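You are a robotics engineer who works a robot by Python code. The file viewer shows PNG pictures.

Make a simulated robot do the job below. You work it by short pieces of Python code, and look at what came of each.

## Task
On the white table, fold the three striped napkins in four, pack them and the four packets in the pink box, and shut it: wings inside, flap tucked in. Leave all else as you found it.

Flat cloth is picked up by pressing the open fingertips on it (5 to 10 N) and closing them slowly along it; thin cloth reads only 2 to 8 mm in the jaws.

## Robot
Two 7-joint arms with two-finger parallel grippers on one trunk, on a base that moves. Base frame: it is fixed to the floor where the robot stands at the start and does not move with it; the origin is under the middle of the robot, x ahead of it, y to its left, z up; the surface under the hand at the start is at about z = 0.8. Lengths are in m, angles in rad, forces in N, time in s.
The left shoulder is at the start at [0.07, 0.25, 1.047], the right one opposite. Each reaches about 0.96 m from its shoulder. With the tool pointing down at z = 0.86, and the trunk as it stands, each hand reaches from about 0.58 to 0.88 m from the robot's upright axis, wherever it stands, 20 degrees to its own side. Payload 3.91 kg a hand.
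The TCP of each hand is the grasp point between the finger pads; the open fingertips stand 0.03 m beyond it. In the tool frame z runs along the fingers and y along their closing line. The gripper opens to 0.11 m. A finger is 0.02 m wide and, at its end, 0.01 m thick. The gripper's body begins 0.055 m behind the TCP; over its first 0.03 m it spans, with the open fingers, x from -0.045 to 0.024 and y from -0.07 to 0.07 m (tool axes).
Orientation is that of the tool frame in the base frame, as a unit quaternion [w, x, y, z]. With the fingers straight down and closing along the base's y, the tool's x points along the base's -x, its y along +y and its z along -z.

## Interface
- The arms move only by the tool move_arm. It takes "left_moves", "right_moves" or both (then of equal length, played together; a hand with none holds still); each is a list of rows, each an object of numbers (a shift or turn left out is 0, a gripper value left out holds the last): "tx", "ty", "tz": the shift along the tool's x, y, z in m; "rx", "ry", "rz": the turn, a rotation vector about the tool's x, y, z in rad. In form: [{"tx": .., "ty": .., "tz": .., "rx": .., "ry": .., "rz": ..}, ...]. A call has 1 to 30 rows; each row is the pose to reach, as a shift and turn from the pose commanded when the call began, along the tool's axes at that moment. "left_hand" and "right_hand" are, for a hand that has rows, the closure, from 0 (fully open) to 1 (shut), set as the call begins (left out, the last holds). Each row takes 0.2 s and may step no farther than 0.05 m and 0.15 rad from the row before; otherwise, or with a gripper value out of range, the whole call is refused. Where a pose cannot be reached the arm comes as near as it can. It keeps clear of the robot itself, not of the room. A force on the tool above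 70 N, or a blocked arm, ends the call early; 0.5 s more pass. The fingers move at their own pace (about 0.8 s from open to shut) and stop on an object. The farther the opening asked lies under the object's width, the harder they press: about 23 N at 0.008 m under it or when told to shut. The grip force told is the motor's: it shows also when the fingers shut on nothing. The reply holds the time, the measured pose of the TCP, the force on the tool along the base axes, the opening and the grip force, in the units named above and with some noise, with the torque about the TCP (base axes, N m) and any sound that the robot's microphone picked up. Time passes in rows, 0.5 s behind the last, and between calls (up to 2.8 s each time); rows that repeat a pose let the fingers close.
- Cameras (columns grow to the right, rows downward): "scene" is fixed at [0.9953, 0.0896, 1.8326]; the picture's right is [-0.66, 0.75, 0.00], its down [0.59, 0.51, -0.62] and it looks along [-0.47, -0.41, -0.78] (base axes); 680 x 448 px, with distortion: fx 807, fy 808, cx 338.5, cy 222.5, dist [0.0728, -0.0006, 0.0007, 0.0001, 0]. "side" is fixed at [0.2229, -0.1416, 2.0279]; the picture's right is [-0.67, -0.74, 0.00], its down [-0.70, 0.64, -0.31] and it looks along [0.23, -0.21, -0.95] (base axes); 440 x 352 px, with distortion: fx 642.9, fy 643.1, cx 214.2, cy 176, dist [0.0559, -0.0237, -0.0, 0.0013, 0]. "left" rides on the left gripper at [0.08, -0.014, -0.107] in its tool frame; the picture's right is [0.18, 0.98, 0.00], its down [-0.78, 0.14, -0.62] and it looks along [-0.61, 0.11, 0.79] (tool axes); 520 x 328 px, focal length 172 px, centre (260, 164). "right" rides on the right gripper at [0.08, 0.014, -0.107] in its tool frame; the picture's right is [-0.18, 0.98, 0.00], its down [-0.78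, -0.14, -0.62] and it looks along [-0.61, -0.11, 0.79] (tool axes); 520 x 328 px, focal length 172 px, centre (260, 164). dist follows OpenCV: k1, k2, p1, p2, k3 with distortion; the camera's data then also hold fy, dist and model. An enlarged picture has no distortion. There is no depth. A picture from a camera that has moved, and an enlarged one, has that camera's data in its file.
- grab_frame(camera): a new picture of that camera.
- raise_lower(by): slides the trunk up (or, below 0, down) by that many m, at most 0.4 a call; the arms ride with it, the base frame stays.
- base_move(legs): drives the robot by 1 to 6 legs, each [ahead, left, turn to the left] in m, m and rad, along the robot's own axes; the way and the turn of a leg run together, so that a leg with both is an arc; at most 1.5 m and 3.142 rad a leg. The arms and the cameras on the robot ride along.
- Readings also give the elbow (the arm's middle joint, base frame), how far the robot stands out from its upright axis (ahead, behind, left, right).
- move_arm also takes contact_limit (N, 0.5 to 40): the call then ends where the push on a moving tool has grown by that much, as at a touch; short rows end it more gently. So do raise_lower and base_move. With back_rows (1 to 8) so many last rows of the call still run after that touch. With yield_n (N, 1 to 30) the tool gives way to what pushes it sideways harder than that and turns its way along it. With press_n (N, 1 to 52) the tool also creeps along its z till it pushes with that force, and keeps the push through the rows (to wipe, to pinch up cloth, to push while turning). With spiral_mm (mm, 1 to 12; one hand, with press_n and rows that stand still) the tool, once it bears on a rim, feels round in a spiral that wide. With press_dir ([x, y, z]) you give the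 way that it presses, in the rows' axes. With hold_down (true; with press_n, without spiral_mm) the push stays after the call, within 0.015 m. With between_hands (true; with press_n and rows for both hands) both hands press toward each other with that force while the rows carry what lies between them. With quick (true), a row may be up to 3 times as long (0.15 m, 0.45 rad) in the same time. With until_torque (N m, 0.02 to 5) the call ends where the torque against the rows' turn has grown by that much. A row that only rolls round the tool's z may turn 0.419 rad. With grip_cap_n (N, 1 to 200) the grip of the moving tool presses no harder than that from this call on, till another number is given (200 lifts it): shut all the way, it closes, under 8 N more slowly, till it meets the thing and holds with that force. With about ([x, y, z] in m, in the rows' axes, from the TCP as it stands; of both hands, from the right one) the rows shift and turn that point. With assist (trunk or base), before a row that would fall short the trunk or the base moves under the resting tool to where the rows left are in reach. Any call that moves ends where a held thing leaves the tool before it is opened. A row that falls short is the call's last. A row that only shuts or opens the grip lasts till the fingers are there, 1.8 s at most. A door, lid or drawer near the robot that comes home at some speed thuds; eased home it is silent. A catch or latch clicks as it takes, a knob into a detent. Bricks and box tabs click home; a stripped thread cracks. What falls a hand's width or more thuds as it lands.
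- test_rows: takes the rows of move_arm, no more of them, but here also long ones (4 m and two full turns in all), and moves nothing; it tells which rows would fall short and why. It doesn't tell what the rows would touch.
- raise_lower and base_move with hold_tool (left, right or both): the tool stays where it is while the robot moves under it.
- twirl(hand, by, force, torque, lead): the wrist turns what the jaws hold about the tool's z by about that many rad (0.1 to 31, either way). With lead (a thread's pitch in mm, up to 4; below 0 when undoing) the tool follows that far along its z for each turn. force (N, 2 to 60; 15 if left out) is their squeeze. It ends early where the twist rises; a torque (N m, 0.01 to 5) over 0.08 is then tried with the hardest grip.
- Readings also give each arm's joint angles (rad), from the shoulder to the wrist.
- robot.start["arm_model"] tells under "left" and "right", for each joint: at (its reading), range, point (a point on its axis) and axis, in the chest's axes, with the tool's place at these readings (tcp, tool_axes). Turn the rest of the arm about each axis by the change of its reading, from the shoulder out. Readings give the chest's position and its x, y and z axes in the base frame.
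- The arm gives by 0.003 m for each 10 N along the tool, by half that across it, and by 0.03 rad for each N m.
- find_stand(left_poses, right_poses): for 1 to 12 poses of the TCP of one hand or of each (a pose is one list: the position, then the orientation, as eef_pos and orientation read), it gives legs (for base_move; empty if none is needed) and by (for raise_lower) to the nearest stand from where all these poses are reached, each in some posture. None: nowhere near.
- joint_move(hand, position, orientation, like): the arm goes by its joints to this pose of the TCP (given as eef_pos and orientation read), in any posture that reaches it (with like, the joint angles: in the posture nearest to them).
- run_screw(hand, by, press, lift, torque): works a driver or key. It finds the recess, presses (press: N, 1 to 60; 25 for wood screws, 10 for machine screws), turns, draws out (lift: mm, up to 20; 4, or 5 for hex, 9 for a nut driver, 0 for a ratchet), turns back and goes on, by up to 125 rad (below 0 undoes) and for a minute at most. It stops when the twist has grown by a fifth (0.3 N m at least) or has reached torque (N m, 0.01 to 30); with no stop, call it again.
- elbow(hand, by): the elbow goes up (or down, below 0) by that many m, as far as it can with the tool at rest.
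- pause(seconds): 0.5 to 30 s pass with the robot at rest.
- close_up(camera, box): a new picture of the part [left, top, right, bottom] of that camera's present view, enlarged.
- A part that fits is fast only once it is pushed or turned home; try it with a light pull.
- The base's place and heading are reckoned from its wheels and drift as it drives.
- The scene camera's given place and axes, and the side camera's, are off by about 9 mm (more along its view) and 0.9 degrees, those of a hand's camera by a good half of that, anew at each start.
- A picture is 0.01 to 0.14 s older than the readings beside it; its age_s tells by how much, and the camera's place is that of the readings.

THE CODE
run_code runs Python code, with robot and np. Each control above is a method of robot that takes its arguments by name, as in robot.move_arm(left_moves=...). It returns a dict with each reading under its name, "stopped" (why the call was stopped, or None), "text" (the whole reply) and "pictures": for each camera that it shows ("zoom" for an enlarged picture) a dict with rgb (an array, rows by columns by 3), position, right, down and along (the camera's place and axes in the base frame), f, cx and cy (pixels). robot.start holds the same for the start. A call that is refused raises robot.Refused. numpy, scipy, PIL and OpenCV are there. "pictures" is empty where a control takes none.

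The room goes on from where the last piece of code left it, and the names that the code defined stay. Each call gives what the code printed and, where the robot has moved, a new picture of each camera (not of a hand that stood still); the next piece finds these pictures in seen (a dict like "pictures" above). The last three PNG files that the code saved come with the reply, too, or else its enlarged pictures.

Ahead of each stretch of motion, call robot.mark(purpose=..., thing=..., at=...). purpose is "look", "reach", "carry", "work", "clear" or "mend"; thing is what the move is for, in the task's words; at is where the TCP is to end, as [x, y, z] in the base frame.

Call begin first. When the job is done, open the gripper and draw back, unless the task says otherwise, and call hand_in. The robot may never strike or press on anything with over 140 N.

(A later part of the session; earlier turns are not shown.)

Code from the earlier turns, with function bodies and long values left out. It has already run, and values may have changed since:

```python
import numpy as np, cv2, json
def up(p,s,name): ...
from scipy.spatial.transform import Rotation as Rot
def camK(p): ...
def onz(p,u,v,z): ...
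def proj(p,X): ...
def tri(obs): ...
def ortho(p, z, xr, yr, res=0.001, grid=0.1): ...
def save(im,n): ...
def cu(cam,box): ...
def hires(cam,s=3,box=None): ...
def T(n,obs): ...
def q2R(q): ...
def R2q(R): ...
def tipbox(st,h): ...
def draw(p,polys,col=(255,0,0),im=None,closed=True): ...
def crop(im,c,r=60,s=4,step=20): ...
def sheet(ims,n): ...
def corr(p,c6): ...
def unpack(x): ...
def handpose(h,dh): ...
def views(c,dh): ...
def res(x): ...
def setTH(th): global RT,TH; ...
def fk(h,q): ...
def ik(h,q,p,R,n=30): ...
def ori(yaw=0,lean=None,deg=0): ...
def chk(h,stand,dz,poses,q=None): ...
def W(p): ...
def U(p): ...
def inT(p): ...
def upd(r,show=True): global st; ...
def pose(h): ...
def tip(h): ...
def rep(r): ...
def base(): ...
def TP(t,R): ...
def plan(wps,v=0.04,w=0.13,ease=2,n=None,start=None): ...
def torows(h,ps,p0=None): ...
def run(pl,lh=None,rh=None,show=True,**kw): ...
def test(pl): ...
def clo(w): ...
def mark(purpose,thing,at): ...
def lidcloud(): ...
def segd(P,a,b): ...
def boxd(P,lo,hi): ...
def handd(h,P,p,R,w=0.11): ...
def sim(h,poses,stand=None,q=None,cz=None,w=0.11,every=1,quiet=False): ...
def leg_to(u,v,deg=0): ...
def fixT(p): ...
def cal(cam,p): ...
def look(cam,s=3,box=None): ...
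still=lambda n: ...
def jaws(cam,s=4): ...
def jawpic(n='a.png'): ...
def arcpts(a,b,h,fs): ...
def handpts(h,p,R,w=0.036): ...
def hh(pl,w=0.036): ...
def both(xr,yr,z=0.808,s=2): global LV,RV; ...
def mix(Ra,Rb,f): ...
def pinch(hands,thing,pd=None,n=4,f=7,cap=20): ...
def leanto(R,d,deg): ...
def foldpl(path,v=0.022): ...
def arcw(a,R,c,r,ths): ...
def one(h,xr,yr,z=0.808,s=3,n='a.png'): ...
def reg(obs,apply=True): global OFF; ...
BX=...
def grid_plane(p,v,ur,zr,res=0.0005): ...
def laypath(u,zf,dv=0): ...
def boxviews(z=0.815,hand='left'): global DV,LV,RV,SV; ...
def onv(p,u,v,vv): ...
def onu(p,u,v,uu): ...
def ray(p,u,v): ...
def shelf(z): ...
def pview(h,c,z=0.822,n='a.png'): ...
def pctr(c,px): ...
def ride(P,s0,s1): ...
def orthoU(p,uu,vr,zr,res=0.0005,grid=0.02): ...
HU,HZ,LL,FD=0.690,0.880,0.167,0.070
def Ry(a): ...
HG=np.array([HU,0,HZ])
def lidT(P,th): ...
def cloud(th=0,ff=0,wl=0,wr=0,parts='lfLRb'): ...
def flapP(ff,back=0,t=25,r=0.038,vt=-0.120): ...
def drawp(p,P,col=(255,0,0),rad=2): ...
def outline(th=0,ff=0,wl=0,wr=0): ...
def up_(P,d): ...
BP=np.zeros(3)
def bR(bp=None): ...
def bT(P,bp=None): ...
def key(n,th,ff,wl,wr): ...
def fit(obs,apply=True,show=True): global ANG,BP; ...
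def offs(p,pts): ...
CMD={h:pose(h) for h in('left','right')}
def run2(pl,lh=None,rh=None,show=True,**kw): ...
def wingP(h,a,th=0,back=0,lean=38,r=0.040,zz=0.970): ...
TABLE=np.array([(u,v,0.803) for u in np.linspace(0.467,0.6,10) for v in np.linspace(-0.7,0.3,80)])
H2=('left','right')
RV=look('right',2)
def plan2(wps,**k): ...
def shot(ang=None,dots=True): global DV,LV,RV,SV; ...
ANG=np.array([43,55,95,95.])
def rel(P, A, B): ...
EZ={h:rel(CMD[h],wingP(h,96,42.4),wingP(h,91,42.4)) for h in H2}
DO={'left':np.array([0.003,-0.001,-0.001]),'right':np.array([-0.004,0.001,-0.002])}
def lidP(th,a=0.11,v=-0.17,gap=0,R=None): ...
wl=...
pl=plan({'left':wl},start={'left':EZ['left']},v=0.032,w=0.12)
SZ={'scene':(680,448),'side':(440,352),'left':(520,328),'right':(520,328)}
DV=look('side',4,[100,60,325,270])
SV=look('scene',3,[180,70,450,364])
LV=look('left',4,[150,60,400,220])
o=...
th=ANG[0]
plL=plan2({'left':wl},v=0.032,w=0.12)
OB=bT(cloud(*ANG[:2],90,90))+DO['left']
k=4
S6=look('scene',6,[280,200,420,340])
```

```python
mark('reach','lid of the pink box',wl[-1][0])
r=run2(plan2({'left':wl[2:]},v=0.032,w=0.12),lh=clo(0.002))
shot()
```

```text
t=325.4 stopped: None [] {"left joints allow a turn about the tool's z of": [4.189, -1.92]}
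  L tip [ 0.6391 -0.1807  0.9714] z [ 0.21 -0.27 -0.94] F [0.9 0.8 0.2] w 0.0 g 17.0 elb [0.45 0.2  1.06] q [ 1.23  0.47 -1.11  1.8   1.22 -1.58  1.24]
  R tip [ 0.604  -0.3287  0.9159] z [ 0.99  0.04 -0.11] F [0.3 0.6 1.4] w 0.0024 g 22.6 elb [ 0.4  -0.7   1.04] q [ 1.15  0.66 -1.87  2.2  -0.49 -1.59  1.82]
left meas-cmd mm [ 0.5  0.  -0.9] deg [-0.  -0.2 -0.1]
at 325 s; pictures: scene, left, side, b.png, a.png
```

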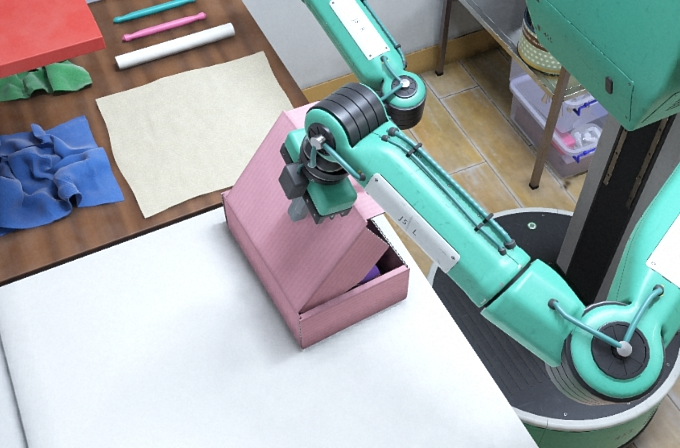

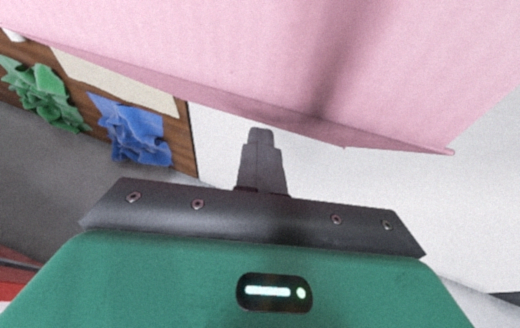

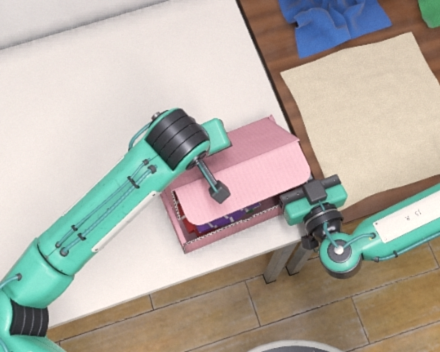

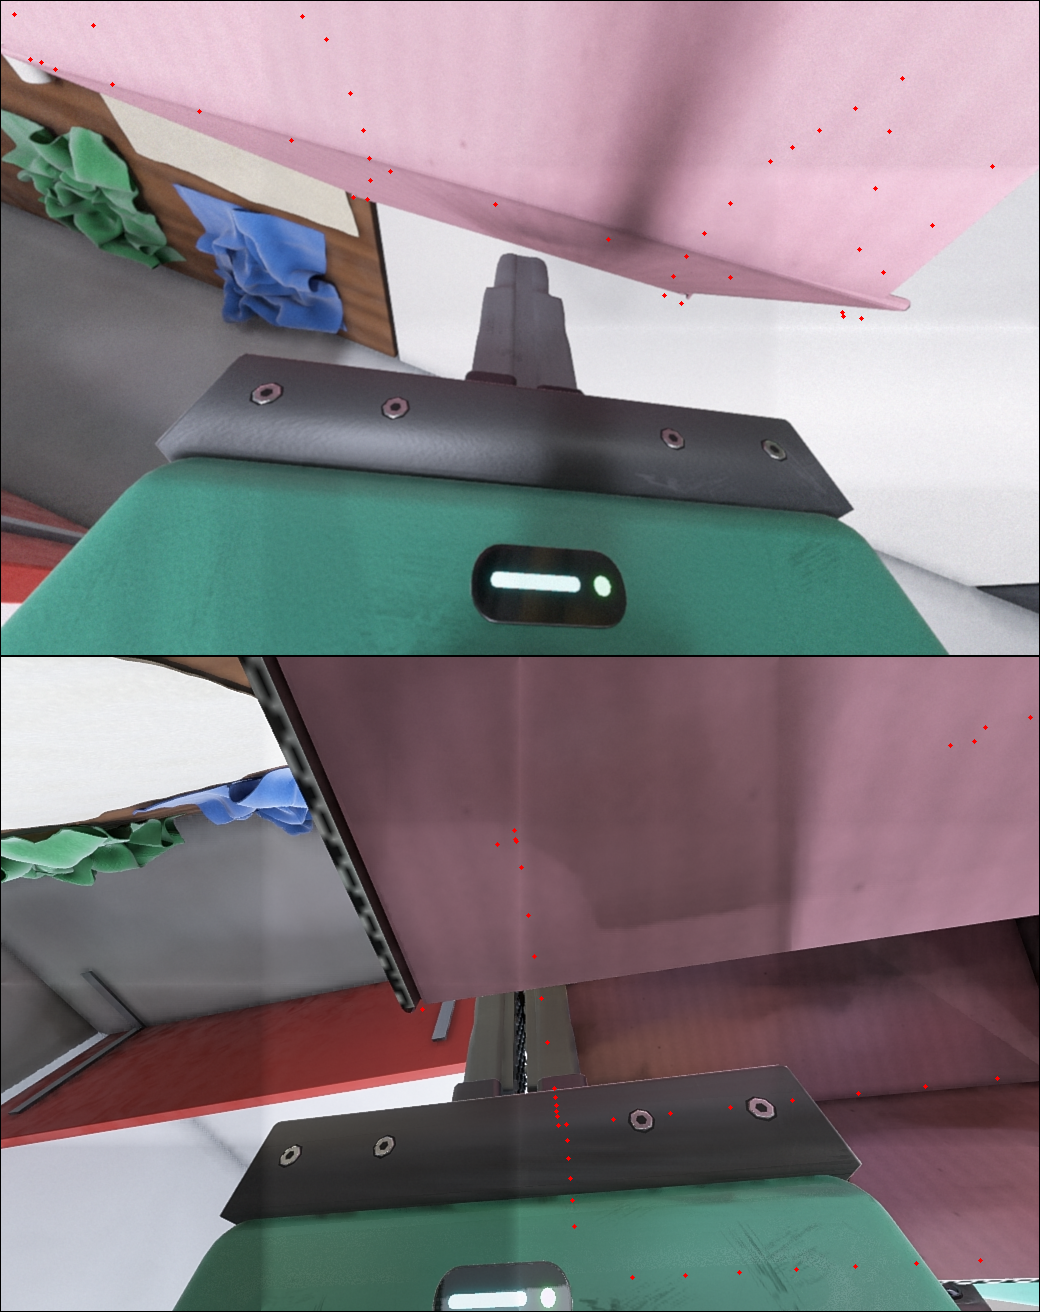

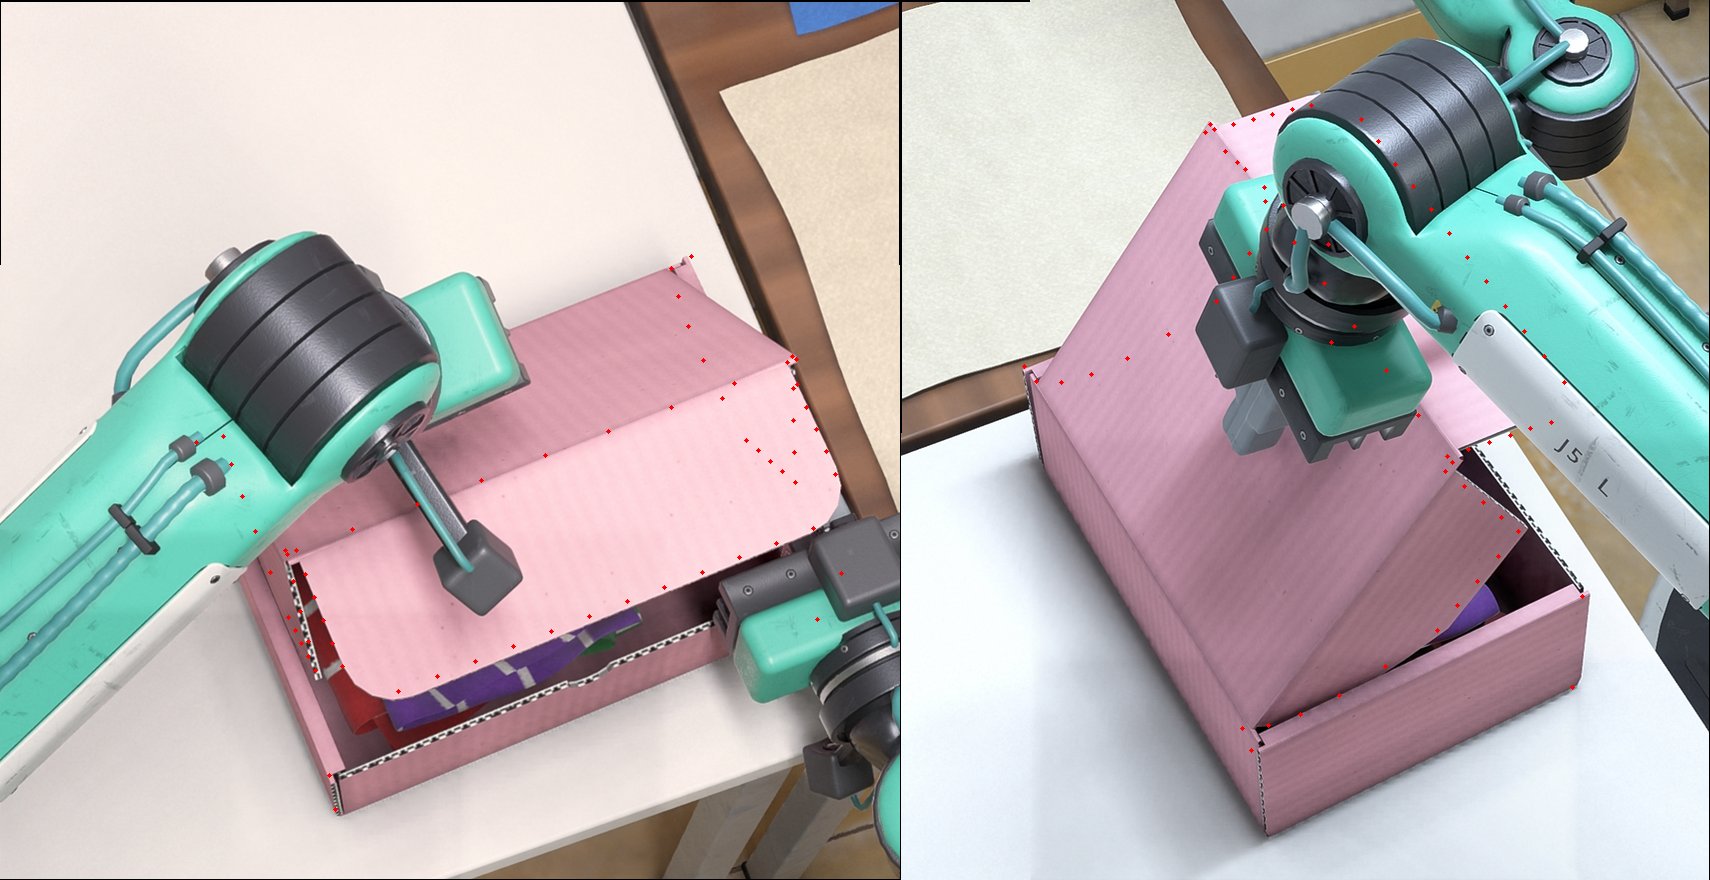

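```python
ANG[3]=90
o=[(DV,'BRt',686,258),(DV,'lidL',288,562),(DV,'lidR',796,359),(DV,'fL',402,698),(DV,'fR',815,531),(DV,'wLt',318,679),(DV,'FLt',335,779),(DV,'FLb',343,815),
   (SV,'FLt',689,593),(SV,'BLt',358,749),(SV,'lidR',309,122),(SV,'lidL',560,459),(SV,'wLt',626,524),(SV,'BRt',124,370),(SV,'FLb',680,682)]
fit(o)
oL=offs(LV,[('lidL',905,305),('BLt',689,296),('BRt',352,195)])
print(DO)
def flapC(th,ff,r=0.04,v=-0.222,gap=0,R=None):
    R=RFl if R is None else R
    a=np.radians(ff); rho=np.array([-np.sin(a),0,np.cos(a)]); n=np.array([np.cos(a),0,np.sin(a)])
    P=bT(lidT(np.array([HU,v,HZ+LL])+r*rho+(0.0015+gap)*n,th)); nw=bR()@Ry(th)@n
    d=-(R[:,0]@nw); e=np.clip(d/0.25,-1,1)*0.009      # the tip's edge that touches
    return TP(P-e*R[:,0]+DO['right'],R)
RFl=bR()@Rot.from_euler('z',8,degrees=True).as_matrix()@ori(0,(-1,0),58)
pR,RR_=CMD['right']; tR=pR+.03*RR_[:,2]
wr=[TP(tR-0.04*RR_[:,2],RR_),TP(tR-0.07*RR_[:,2]+[0,0.003,0],RR_),TP((0.505,-0.29,0.925),mix(RR_,RFl,.15)),TP((0.475,-0.24,0.94),mix(RR_,RFl,.6)),TP((0.468,-0.228,0.975),RFl)]
plR=plan2({'right':wr},v=0.03,w=0.12)
OB=np.vstack([bT(cloud(*ANG[:2],88,88))+DO['right'],TABLE]); OBST=OB
sim('right',plR['right'],w=0.018); test(plR)
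print(hh({'left':[CMD['left']]*len(plR['right']),'right':plR['right']},0.018).min())
seq=[(61,59),(61,75),(61,90),(61,107),(65,107),(69,107)]
P2={'left':[lidP(t) for t,f in seq],'right':[flapC(t,f) for t,f in seq]}
print(hh(P2,0.004)); OBST=np.vstack([bT(cloud(parts='b'))+DO['right'],TABLE]); qq=sim('right',plR['right'],quiet=True); sim('right',P2['right'],q=qq,w=-0.01)
```

```text
box [ 0.0007 -0.0043  3.5395] lid,flap,wl,wr [39.5 62.5 86.8 90. ] res mm [0.9 0.8 0.2 0.5 0.9 0.9 1.4 1.5 1.1 1.3 1.  0.2 1.4 0.7 0.9]
offset [-0.0013 -0.0009  0.0027] res [-0.1 -1.   0.8  3.3 -0.4  0.2]
{'left': array([ 0.003, -0.001, -0.001]), 'right': array([-0.004,  0.001, -0.002])}
r [ 0.595 -0.329  0.917] err 0.000 arm 0.102 hand 0.000 [ 1.14  0.65 -1.87  2.21 -0.49 -1.62  1.81] elb [ 0.4  -0.69  1.03]
r [ 0.577 -0.33   0.919] err 0.000 arm 0.119 hand 0.000 [ 1.12  0.65 -1.88  2.25 -0.51 -1.66  1.8 ] elb [ 0.4  -0.69  1.03]
r [ 0.548 -0.329  0.922] err 0.000 arm 0.143 hand 0.009 [ 1.1   0.65 -1.91  2.32 -0.55 -1.74  1.77] elb [ 0.39 -0.69  1.02]
r [ 0.523 -0.319  0.924] err 0.000 arm 0.160 hand 0.030 [ 1.08  0.61 -1.91  2.37 -0.55 -1.8   1.74] elb [ 0.4  -0.68  1.01]
r [ 0.508 -0.294  0.925] err 0.000 arm 0.144 hand 0.039 [ 1.06  0.54 -1.89  2.38 -0.52 -1.86  1.69] elb [ 0.41 -0.66  1.  ]
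r [ 0.492 -0.27   0.928] err 0.000 arm 0.133 hand 0.049 [ 1.04  0.47 -1.85  2.4  -0.43 -1.9   1.64] elb [ 0.41 -0.63  0.99]
r [ 0.478 -0.246  0.936] err 0.000 arm 0.124 hand 0.056 [ 1.03  0.41 -1.77  2.43 -0.3  -1.93  1.58] elb [ 0.42 -0.61  0.98]
r [ 0.471 -0.233  0.951] err 0.000 arm 0.126 hand 0.048 [ 1.05  0.38 -1.67  2.46 -0.12 -1.94  1.53] elb [ 0.43 -0.6   0.99]
r [ 0.469 -0.229  0.966] err 0.000 arm 0.131 hand 0.040 [ 1.06  0.36 -1.57  2.49  0.03 -1.96  1.49] elb [ 0.44 -0.59  0.99]
r [ 0.468 -0.228  0.975] err 0.000 arm 0.135 hand 0.037 [ 1.07  0.36 -1.52  2.5   0.1  -1.96  1.47] elb [ 0.44 -0.59  1.  ]
10 rows; every row is in reach
0.097
[0.04  0.043 0.052 0.058 0.061 0.064]
r [ 0.511 -0.23   0.948] err 0.000 arm 0.134 hand 0.061 [ 1.04  0.44 -1.52  2.39  0.08 -1.78  1.44] elb [ 0.42 -0.62  0.99]
r [ 0.517 -0.23   0.938] err 0.000 arm 0.132 hand 0.050 [ 1.03  0.45 -1.53  2.37  0.06 -1.75  1.44] elb [ 0.42 -0.62  0.99]
r [ 0.52  -0.23   0.923] err 0.000 arm 0.129 hand 0.036 [ 1.02  0.46 -1.55  2.35  0.03 -1.72  1.45] elb [ 0.42 -0.63  0.98]
r [ 0.527 -0.231  0.913] err 0.000 arm 0.128 hand 0.025 [ 1.01  0.47 -1.56  2.32  0.02 -1.68  1.46] elb [ 0.41 -0.63  0.98]
r [ 0.525 -0.231  0.902] err 0.000 arm 0.124 hand 0.014 [ 0.99  0.47 -1.58  2.31 -0.01 -1.67  1.47] elb [ 0.41 -0.63  0.98]
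r [ 0.523 -0.231  0.89 ] err 0.000 arm 0.121 hand 0.003 [ 0.98  0.47 -1.6   2.3  -0.04 -1.65  1.48] elb [ 0.4  -0.63  0.97]
at 325 s; pictures: scene, side
```

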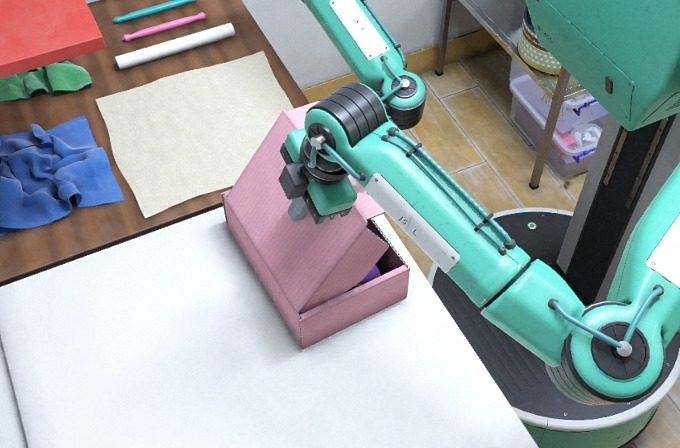

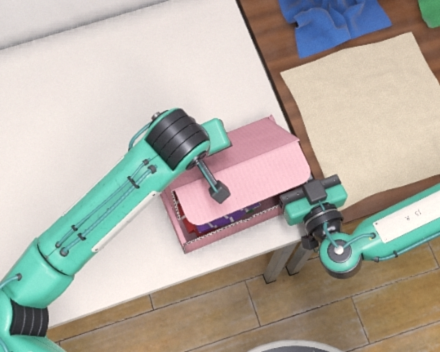

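```python
DO['left']=np.array([-0.001,-0.001,0.002])
th=ANG[0]
mark('work','lid of the pink box',lidP(th)[0])
r=run2(plan2({'left':[lidP(th,gap=0.0)]},v=0.005,ease=0))
mark('clear','right wing of the pink box',wr[1][0])
r=upd(robot.move_arm(right_moves=still(1),right_hand=float(clo(0.018))))
r=run2(plan2({'right':wr[:2]},v=0.03))
shot([th,60,87,87])
```

```text
t=326.4 stopped: None [] {"left joints allow a turn about the tool's z of": [4.363, -1.92]}
  L tip [ 0.6284 -0.1808  0.9714] z [ 0.21 -0.27 -0.94] F [2.3 0.9 1.4] w 0.0 g 16.5 elb [0.45 0.2  1.06] q [ 1.22  0.48 -1.11  1.84  1.21 -1.58  1.26]
  R tip [ 0.604  -0.3287  0.9158] z [ 0.99  0.04 -0.11] F [-0.   0.6  0.8] w 0.0024 g 22.6 elb [ 0.4  -0.7   1.04] q [ 1.15  0.66 -1.87  2.2  -0.5  -1.59  1.82]
left meas-cmd mm [ 0.8 -0.4 -0.1] deg [ 0.  -0.3 -0.1]
t=327.0 stopped: None [] {'left_mean force': [2.38, -0.13, 1.3], 'right_mean force': [0.77, 0.07, -0.01], "right joints allow a turn about the tool's z of": [2.793, -5.411]}
  L tip [ 0.6285 -0.1808  0.9712] z [ 0.21 -0.27 -0.94] F [2.1 0.9 1.4] w 0.0 g 17.1 elb [0.45 0.2  1.06] q [ 1.22  0.48 -1.11  1.84  1.21 -1.58  1.26]
  R tip [ 0.6055 -0.3292  0.9145] z [ 0.99  0.03 -0.12] F [ 1.2  0.4 -1. ] w 0.0184 g 0.0 elb [ 0.4  -0.7   1.04] q [ 1.15  0.66 -1.86  2.19 -0.48 -1.6   1.82]
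t=328.6 stopped: None [] {"right joints allow a turn about the tool's z of": [2.793, -5.411]}
  L tip [ 0.6283 -0.1806  0.9713] z [ 0.21 -0.27 -0.94] F [1.9 0.9 1.1] w 0.0 g 16.9 elb [0.45 0.2  1.06] q [ 1.22  0.48 -1.11  1.84  1.21 -1.58  1.26]
  R tip [ 0.5358 -0.3284  0.9233] z [ 0.99  0.03 -0.12] F [ 1.6  0.4 -0.9] w 0.0184 g 0.1 elb [ 0.39 -0.69  1.02] q [ 1.09  0.65 -1.92  2.35 -0.58 -1.77  1.76]
right meas-cmd mm [ 0.3 -0.8 -0.7] deg [ 0.  -0.3  0.3]
at 329 s; pictures: scene, right, left, side, b.png, a.png
```

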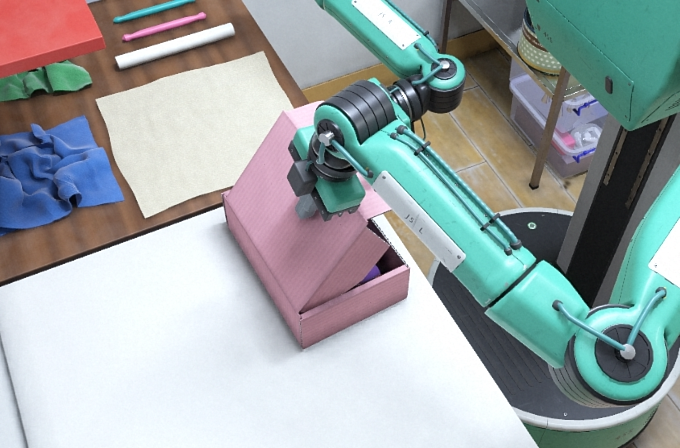

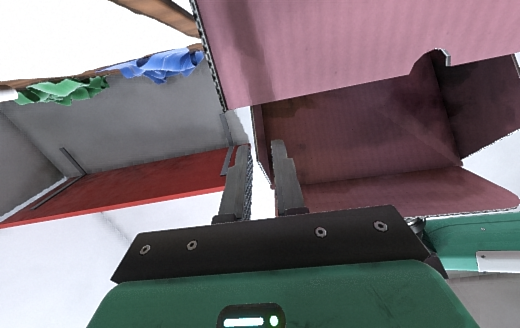

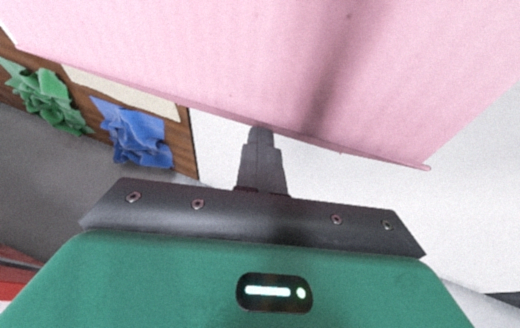

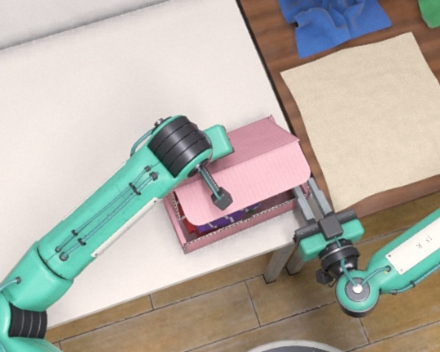

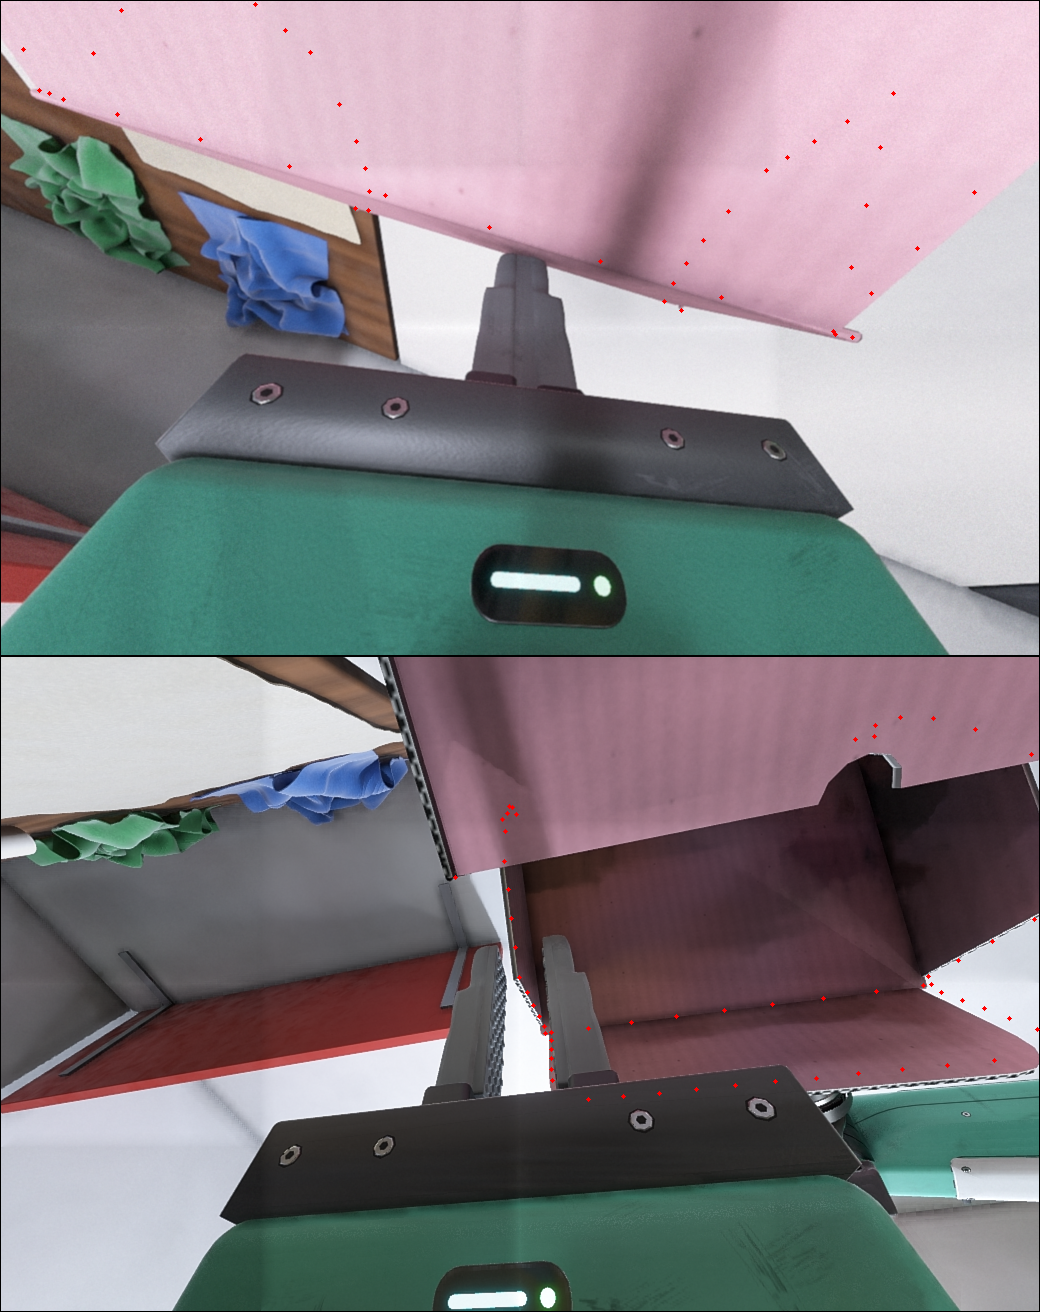

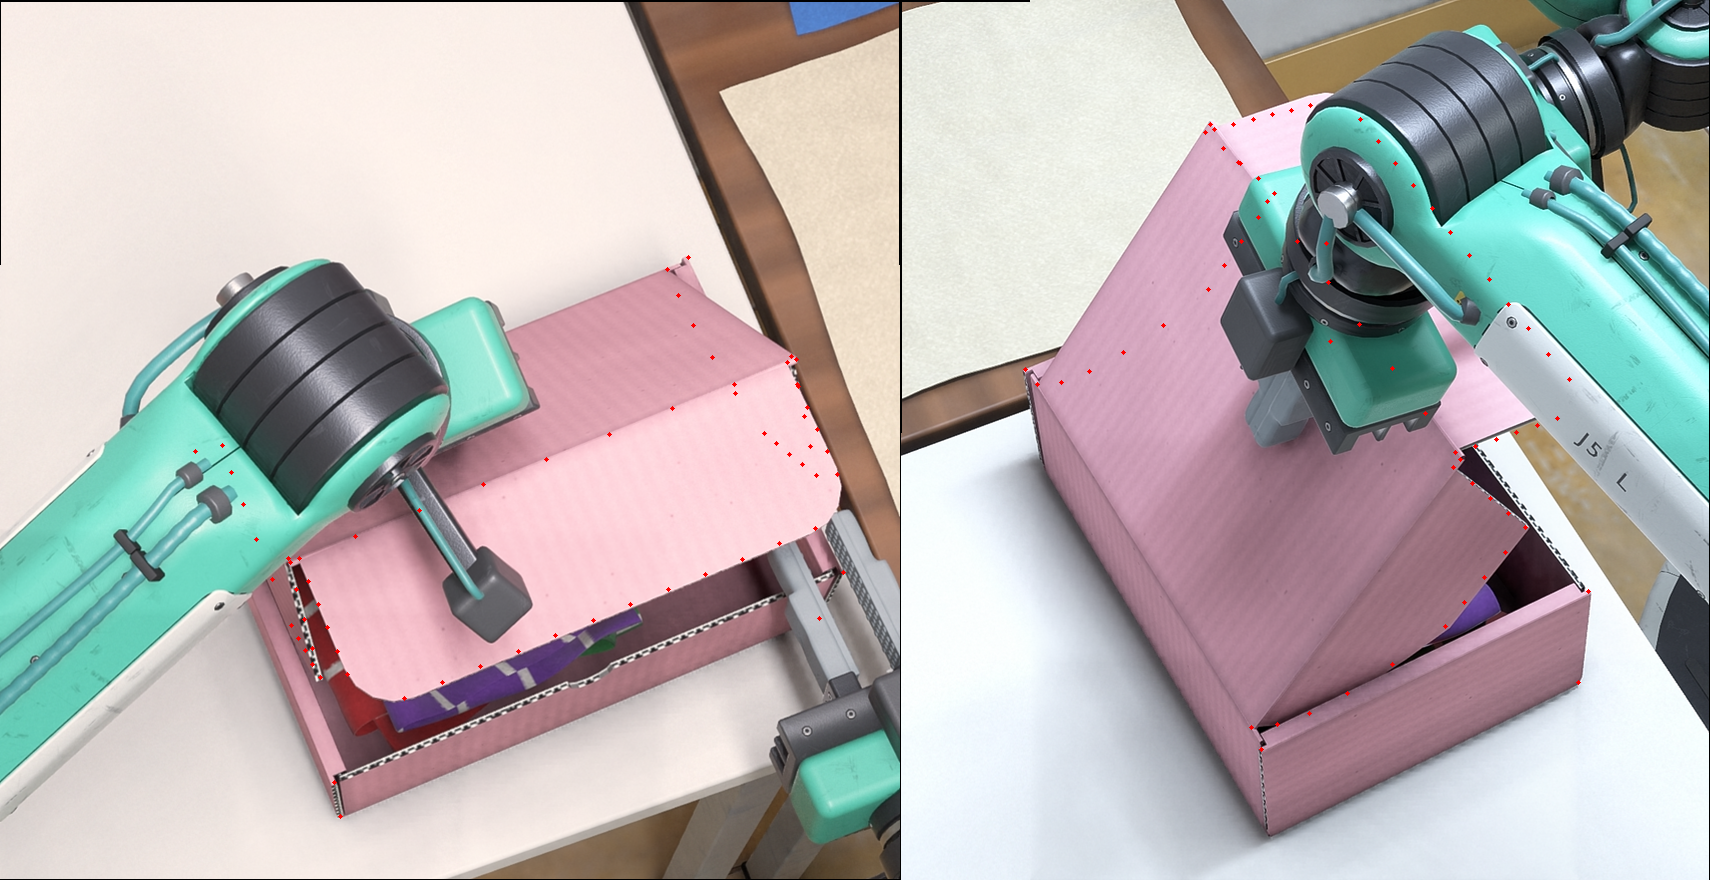

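```python
RFl=bR()@Rot.from_euler('z',8,degrees=True).as_matrix()@ori(0,(-1,0),60)
wr2=[TP((0.503,-0.29,0.925),mix(RR_,RFl,.15)),TP((0.468,-0.245,0.938),mix(RR_,RFl,.55)),TP((0.462,-0.23,0.955),mix(RR_,RFl,.85)),TP((0.464,-0.229,0.962),RFl),TP((0.474,-0.229,0.963),RFl),TP((0.492,-0.229,0.963),RFl)]
ths=[th,th,44,50,56,61]
pl=plan2({'left':[lidP(t) for t in ths],'right':wr2},v=0.018,w=0.12)
def thof(P):
    t=P[0]+.03*P[1][:,2]; z=[(lambda Q:(Q[0]+.03*Q[1][:,2])[2])(lidP(a)) for a in np.arange(30,92)]; return float(np.interp(-t[2],-np.array(z),np.arange(30,92)))
print([(round(thof(a)),round(float(handd('right',bT(cloud(thof(a),61,88,88))+DO['right'],*b,0.004).min()),3)) for a,b in zip(pl['left'],pl['right'])])
print(hh(pl,0.004).min()); test(pl); sim('right',pl['right'],every=3,w=0.004)
```

```text
[(40, 0.023), (40, 0.03), (40, 0.037), (40, 0.042), (40, 0.05), (40, 0.06), (40, 0.063), (41, 0.052), (47, 0.029), (56, 0.021), (60, 0.025), (61, 0.024)]
0.045
12 rows; every row is in reach
r [ 0.531 -0.323  0.924] err 0.000 arm 0.164 hand 0.035 [ 1.08  0.63 -1.92  2.35 -0.56 -1.78  1.75] elb [ 0.39 -0.69  1.02]
r [ 0.501 -0.287  0.925] err 0.000 arm 0.139 hand 0.042 [ 1.05  0.52 -1.89  2.38 -0.52 -1.88  1.68] elb [ 0.41 -0.65  0.99]
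r [ 0.469 -0.247  0.937] err 0.000 arm 0.119 hand 0.070 [ 1.01  0.4  -1.79  2.44 -0.35 -1.95  1.57] elb [ 0.42 -0.61  0.97]
r [ 0.475 -0.229  0.963] err 0.000 arm 0.130 hand 0.088 [ 1.05  0.38 -1.57  2.48  0.02 -1.91  1.47] elb [ 0.43 -0.6   0.99]
r [ 0.492 -0.229  0.963] err 0.000 arm 0.136 hand 0.080 [ 1.06  0.41 -1.54  2.45  0.04 -1.86  1.46] elb [ 0.43 -0.61  1.  ]
at 329 s; pictures: scene, side
```

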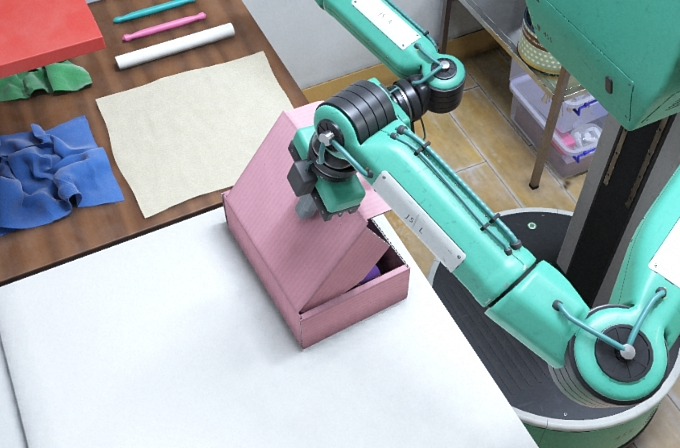

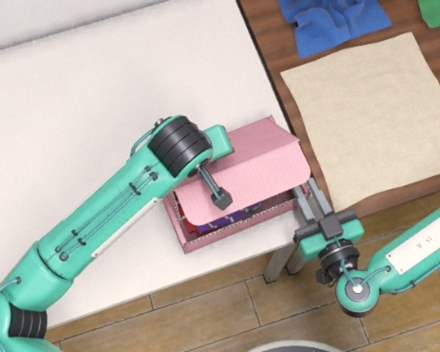

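```python
pl=plan2({'left':[lidP(t) for t in ths],'right':wr2},v=0.013,w=0.12)
mark('work','lid of the pink box',lidP(61)[0])
r=run2(pl,rh=clo(0.003))
shot([61,61,87,87])
```

```text
t=332.2 stopped: None [] {"left joints allow a turn about the tool's z of": [4.363, -1.92], "right joints allow a turn about the tool's z of": [2.793, -4.538]}
  L tip [ 0.6018 -0.182   0.9401] z [ 0.21 -0.27 -0.94] F [2.2 1.1 1.1] w 0.0 g 16.9 elb [0.43 0.21 1.04] q [ 1.16  0.5  -1.14  1.92  1.16 -1.56  1.31]
  R tip [ 0.4913 -0.2303  0.9628] z [ 0.85  0.18 -0.5 ] F [ 1.2  0.4 -0.8] w 0.0024 g 0.1 elb [ 0.4  -0.6   0.94] q [ 0.89  0.39 -1.4   2.45 -0.07 -1.86  1.28]
left meas-cmd mm [ 0.8  0.  -0.3] deg [ 0.  -0.3 -0.1]
right meas-cmd mm [-0.7 -1.4 -0.3] deg [-0.2 -0.3  0.3]
at 332 s; pictures: scene, right, left, side, b.png, a.png
```

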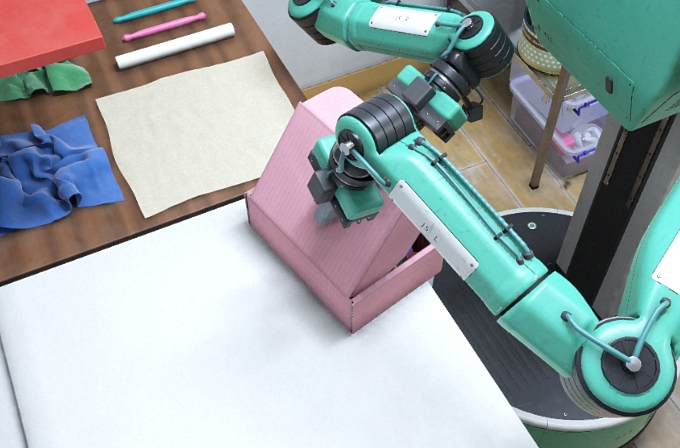

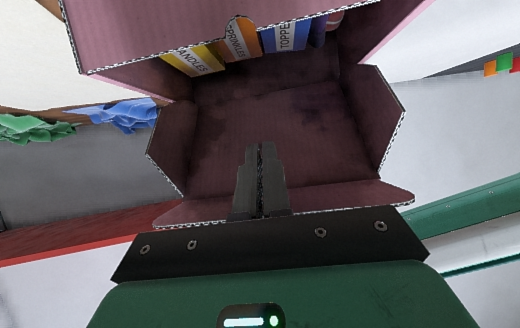

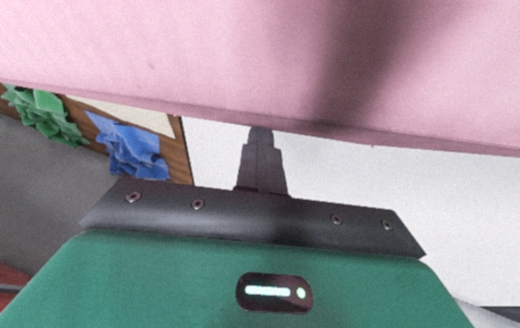

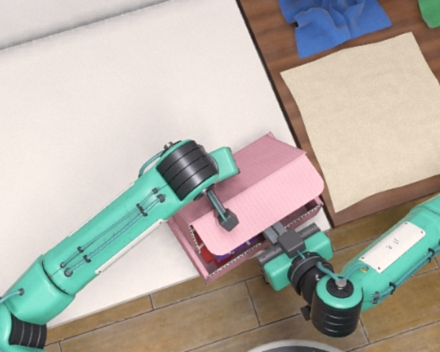

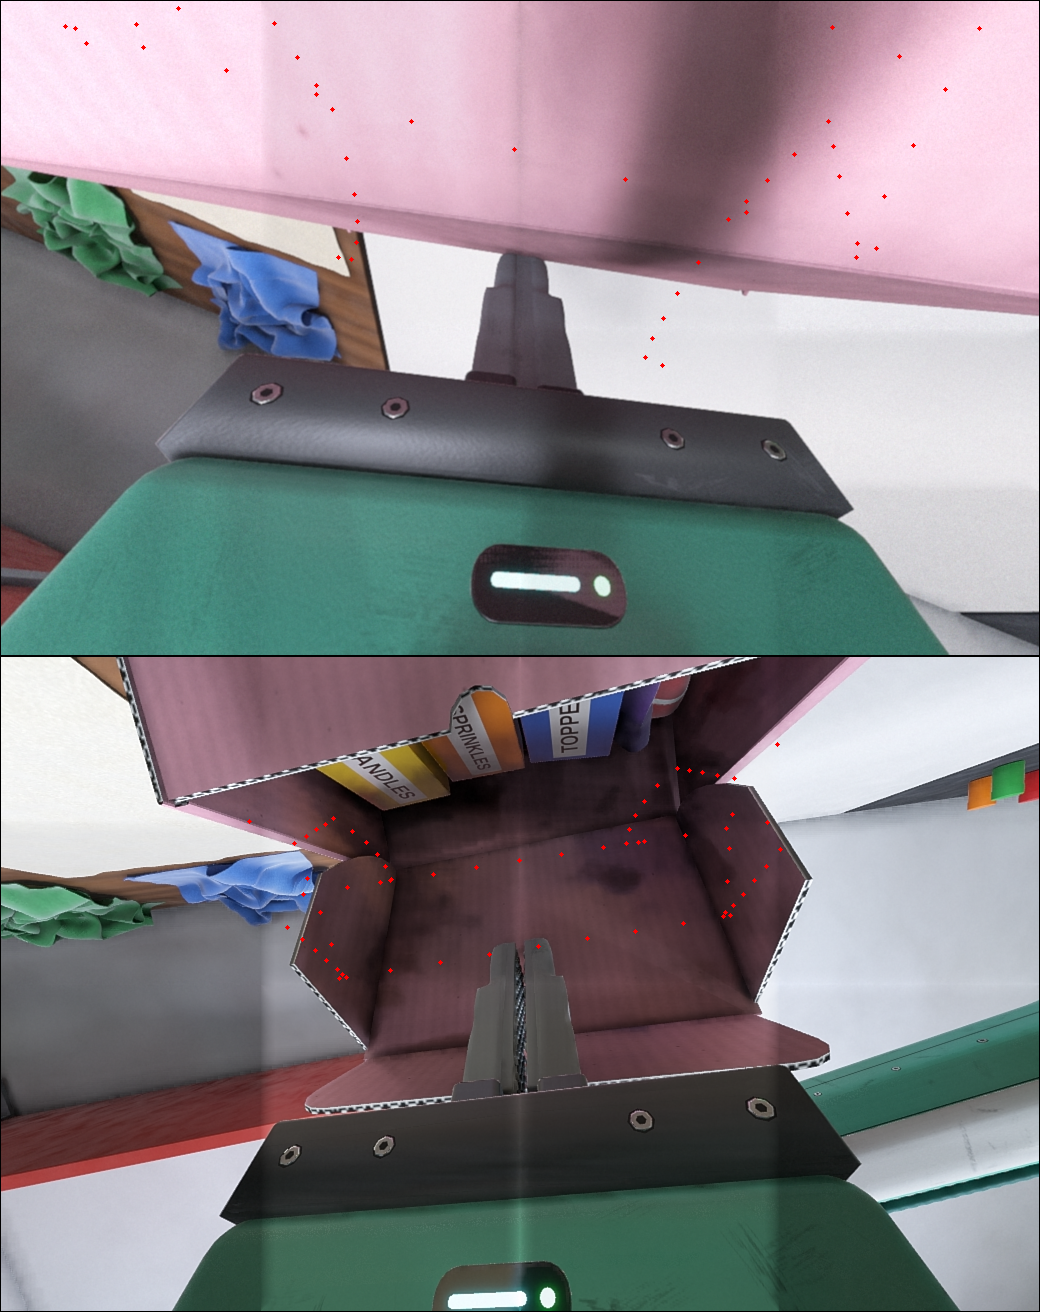

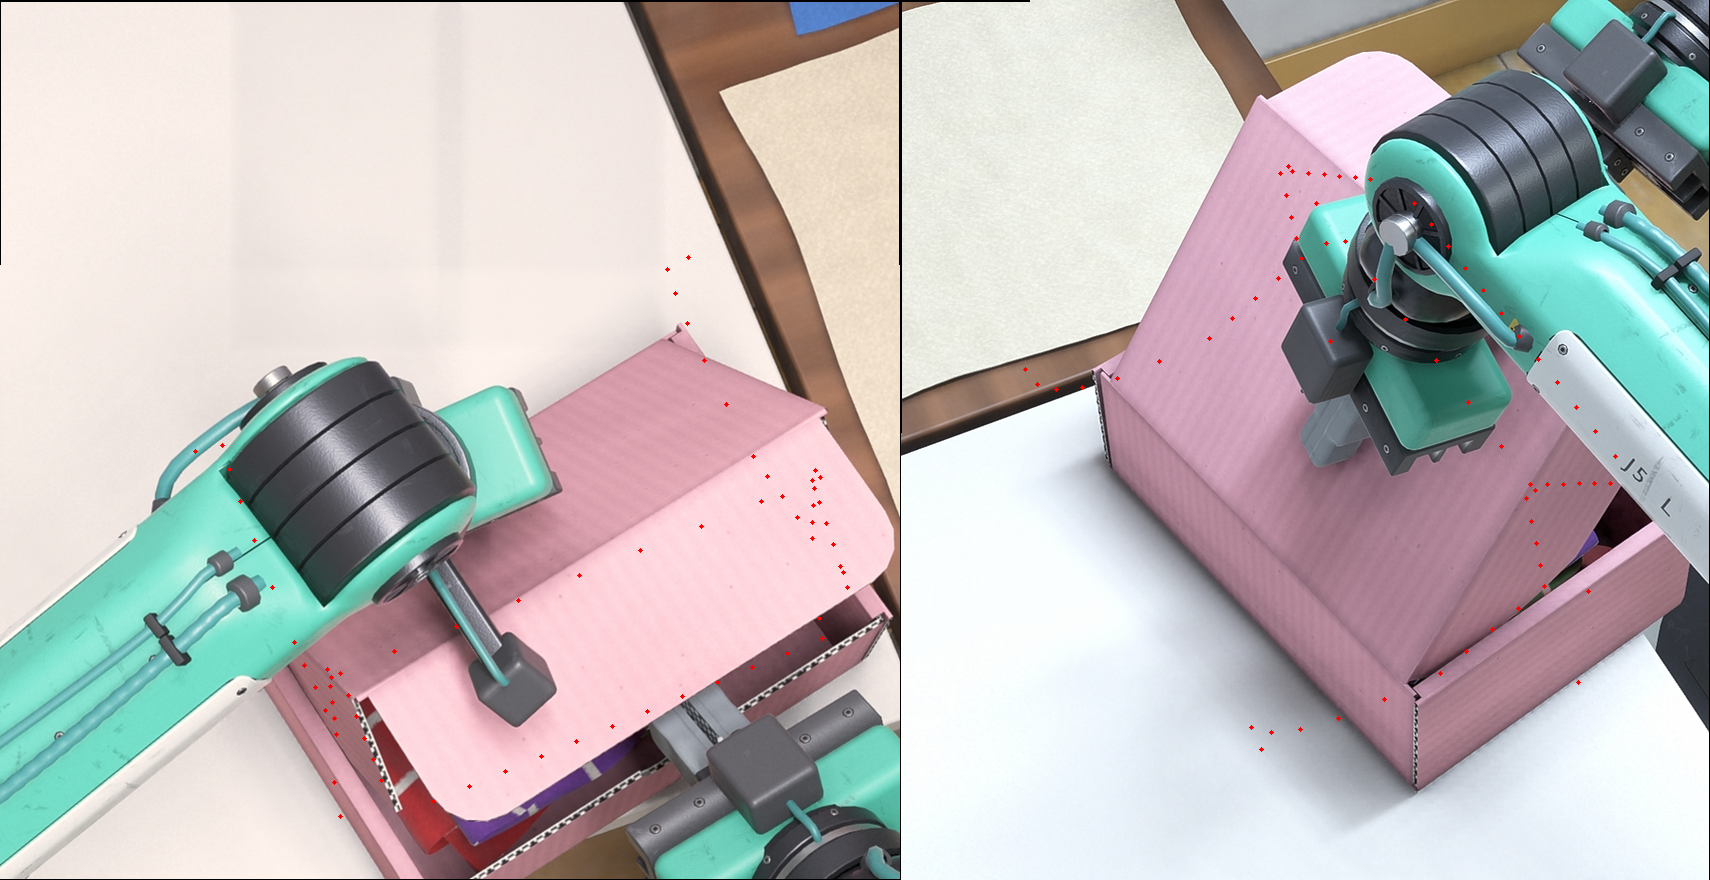

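```python
BP0=BP.copy()
DW=look('side',4,[140,120,335,295])
o=[(DV,'BRt',683,324),(DV,'lidL',357,700),(DV,'lidR',826,412),(DV,'fL',485,820),(DV,'fR',880,577),(DV,'wLt',399,810),(DV,'FRt',890,617),
   (SV,'BLt',516,699),(SV,'lidR',358,97),(SV,'BRt',194,370)]
fit(o)
print({k:bT(X).round(3).tolist() for k,X in BX.items()})
oR=offs(RV,[('FRt',160,803-656),('lidR',366,1052-656),('lidL',760,1014-656),('wRt',292,964-656),('wLt',810,880-656)])
A=look('right',6,[135,70,215,150]);B=look('right',6,[325,35,405,115]);C_=look('scene',6,[335,240,415,320])
save(np.hstack([A['rgb'],B['rgb'],C_['rgb']]),'a.png'); save(drawp(DW,bT(outline(*ANG))),'b.png')
print(bT(lidT([HU,-0.2,HZ+0.1],ANG[0])), bR().T@(tip('left')-DO['left']-bT(HG)))
```

```text
box [-0.05   -0.0061 12.8909] lid,flap,wl,wr [37.8 57.7 87.  90. ] res mm [0.3 0.6 0.5 4.1 1.9 0.9 0.8 1.9 1.9 1.2]
{'FLt': [0.442, -0.108, 0.881], 'FLb': [0.442, -0.107, 0.803], 'BLt': [0.611, -0.069, 0.881], 'BRt': [0.668, -0.319, 0.881], 'FRt': [0.499, -0.357, 0.881], 'FRb': [0.499, -0.357, 0.803]}
offset [-0.0047 -0.0011 -0.0001] res [-0.9  1.4 -2.2  7.4  0.1 -2.3  4.  -2.2 -0.9 -2.8]
[ 0.5765 -0.201   0.959 ] [-0.0312 -0.1864  0.0581]
at 332 s; pictures: a.png, b.png
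```

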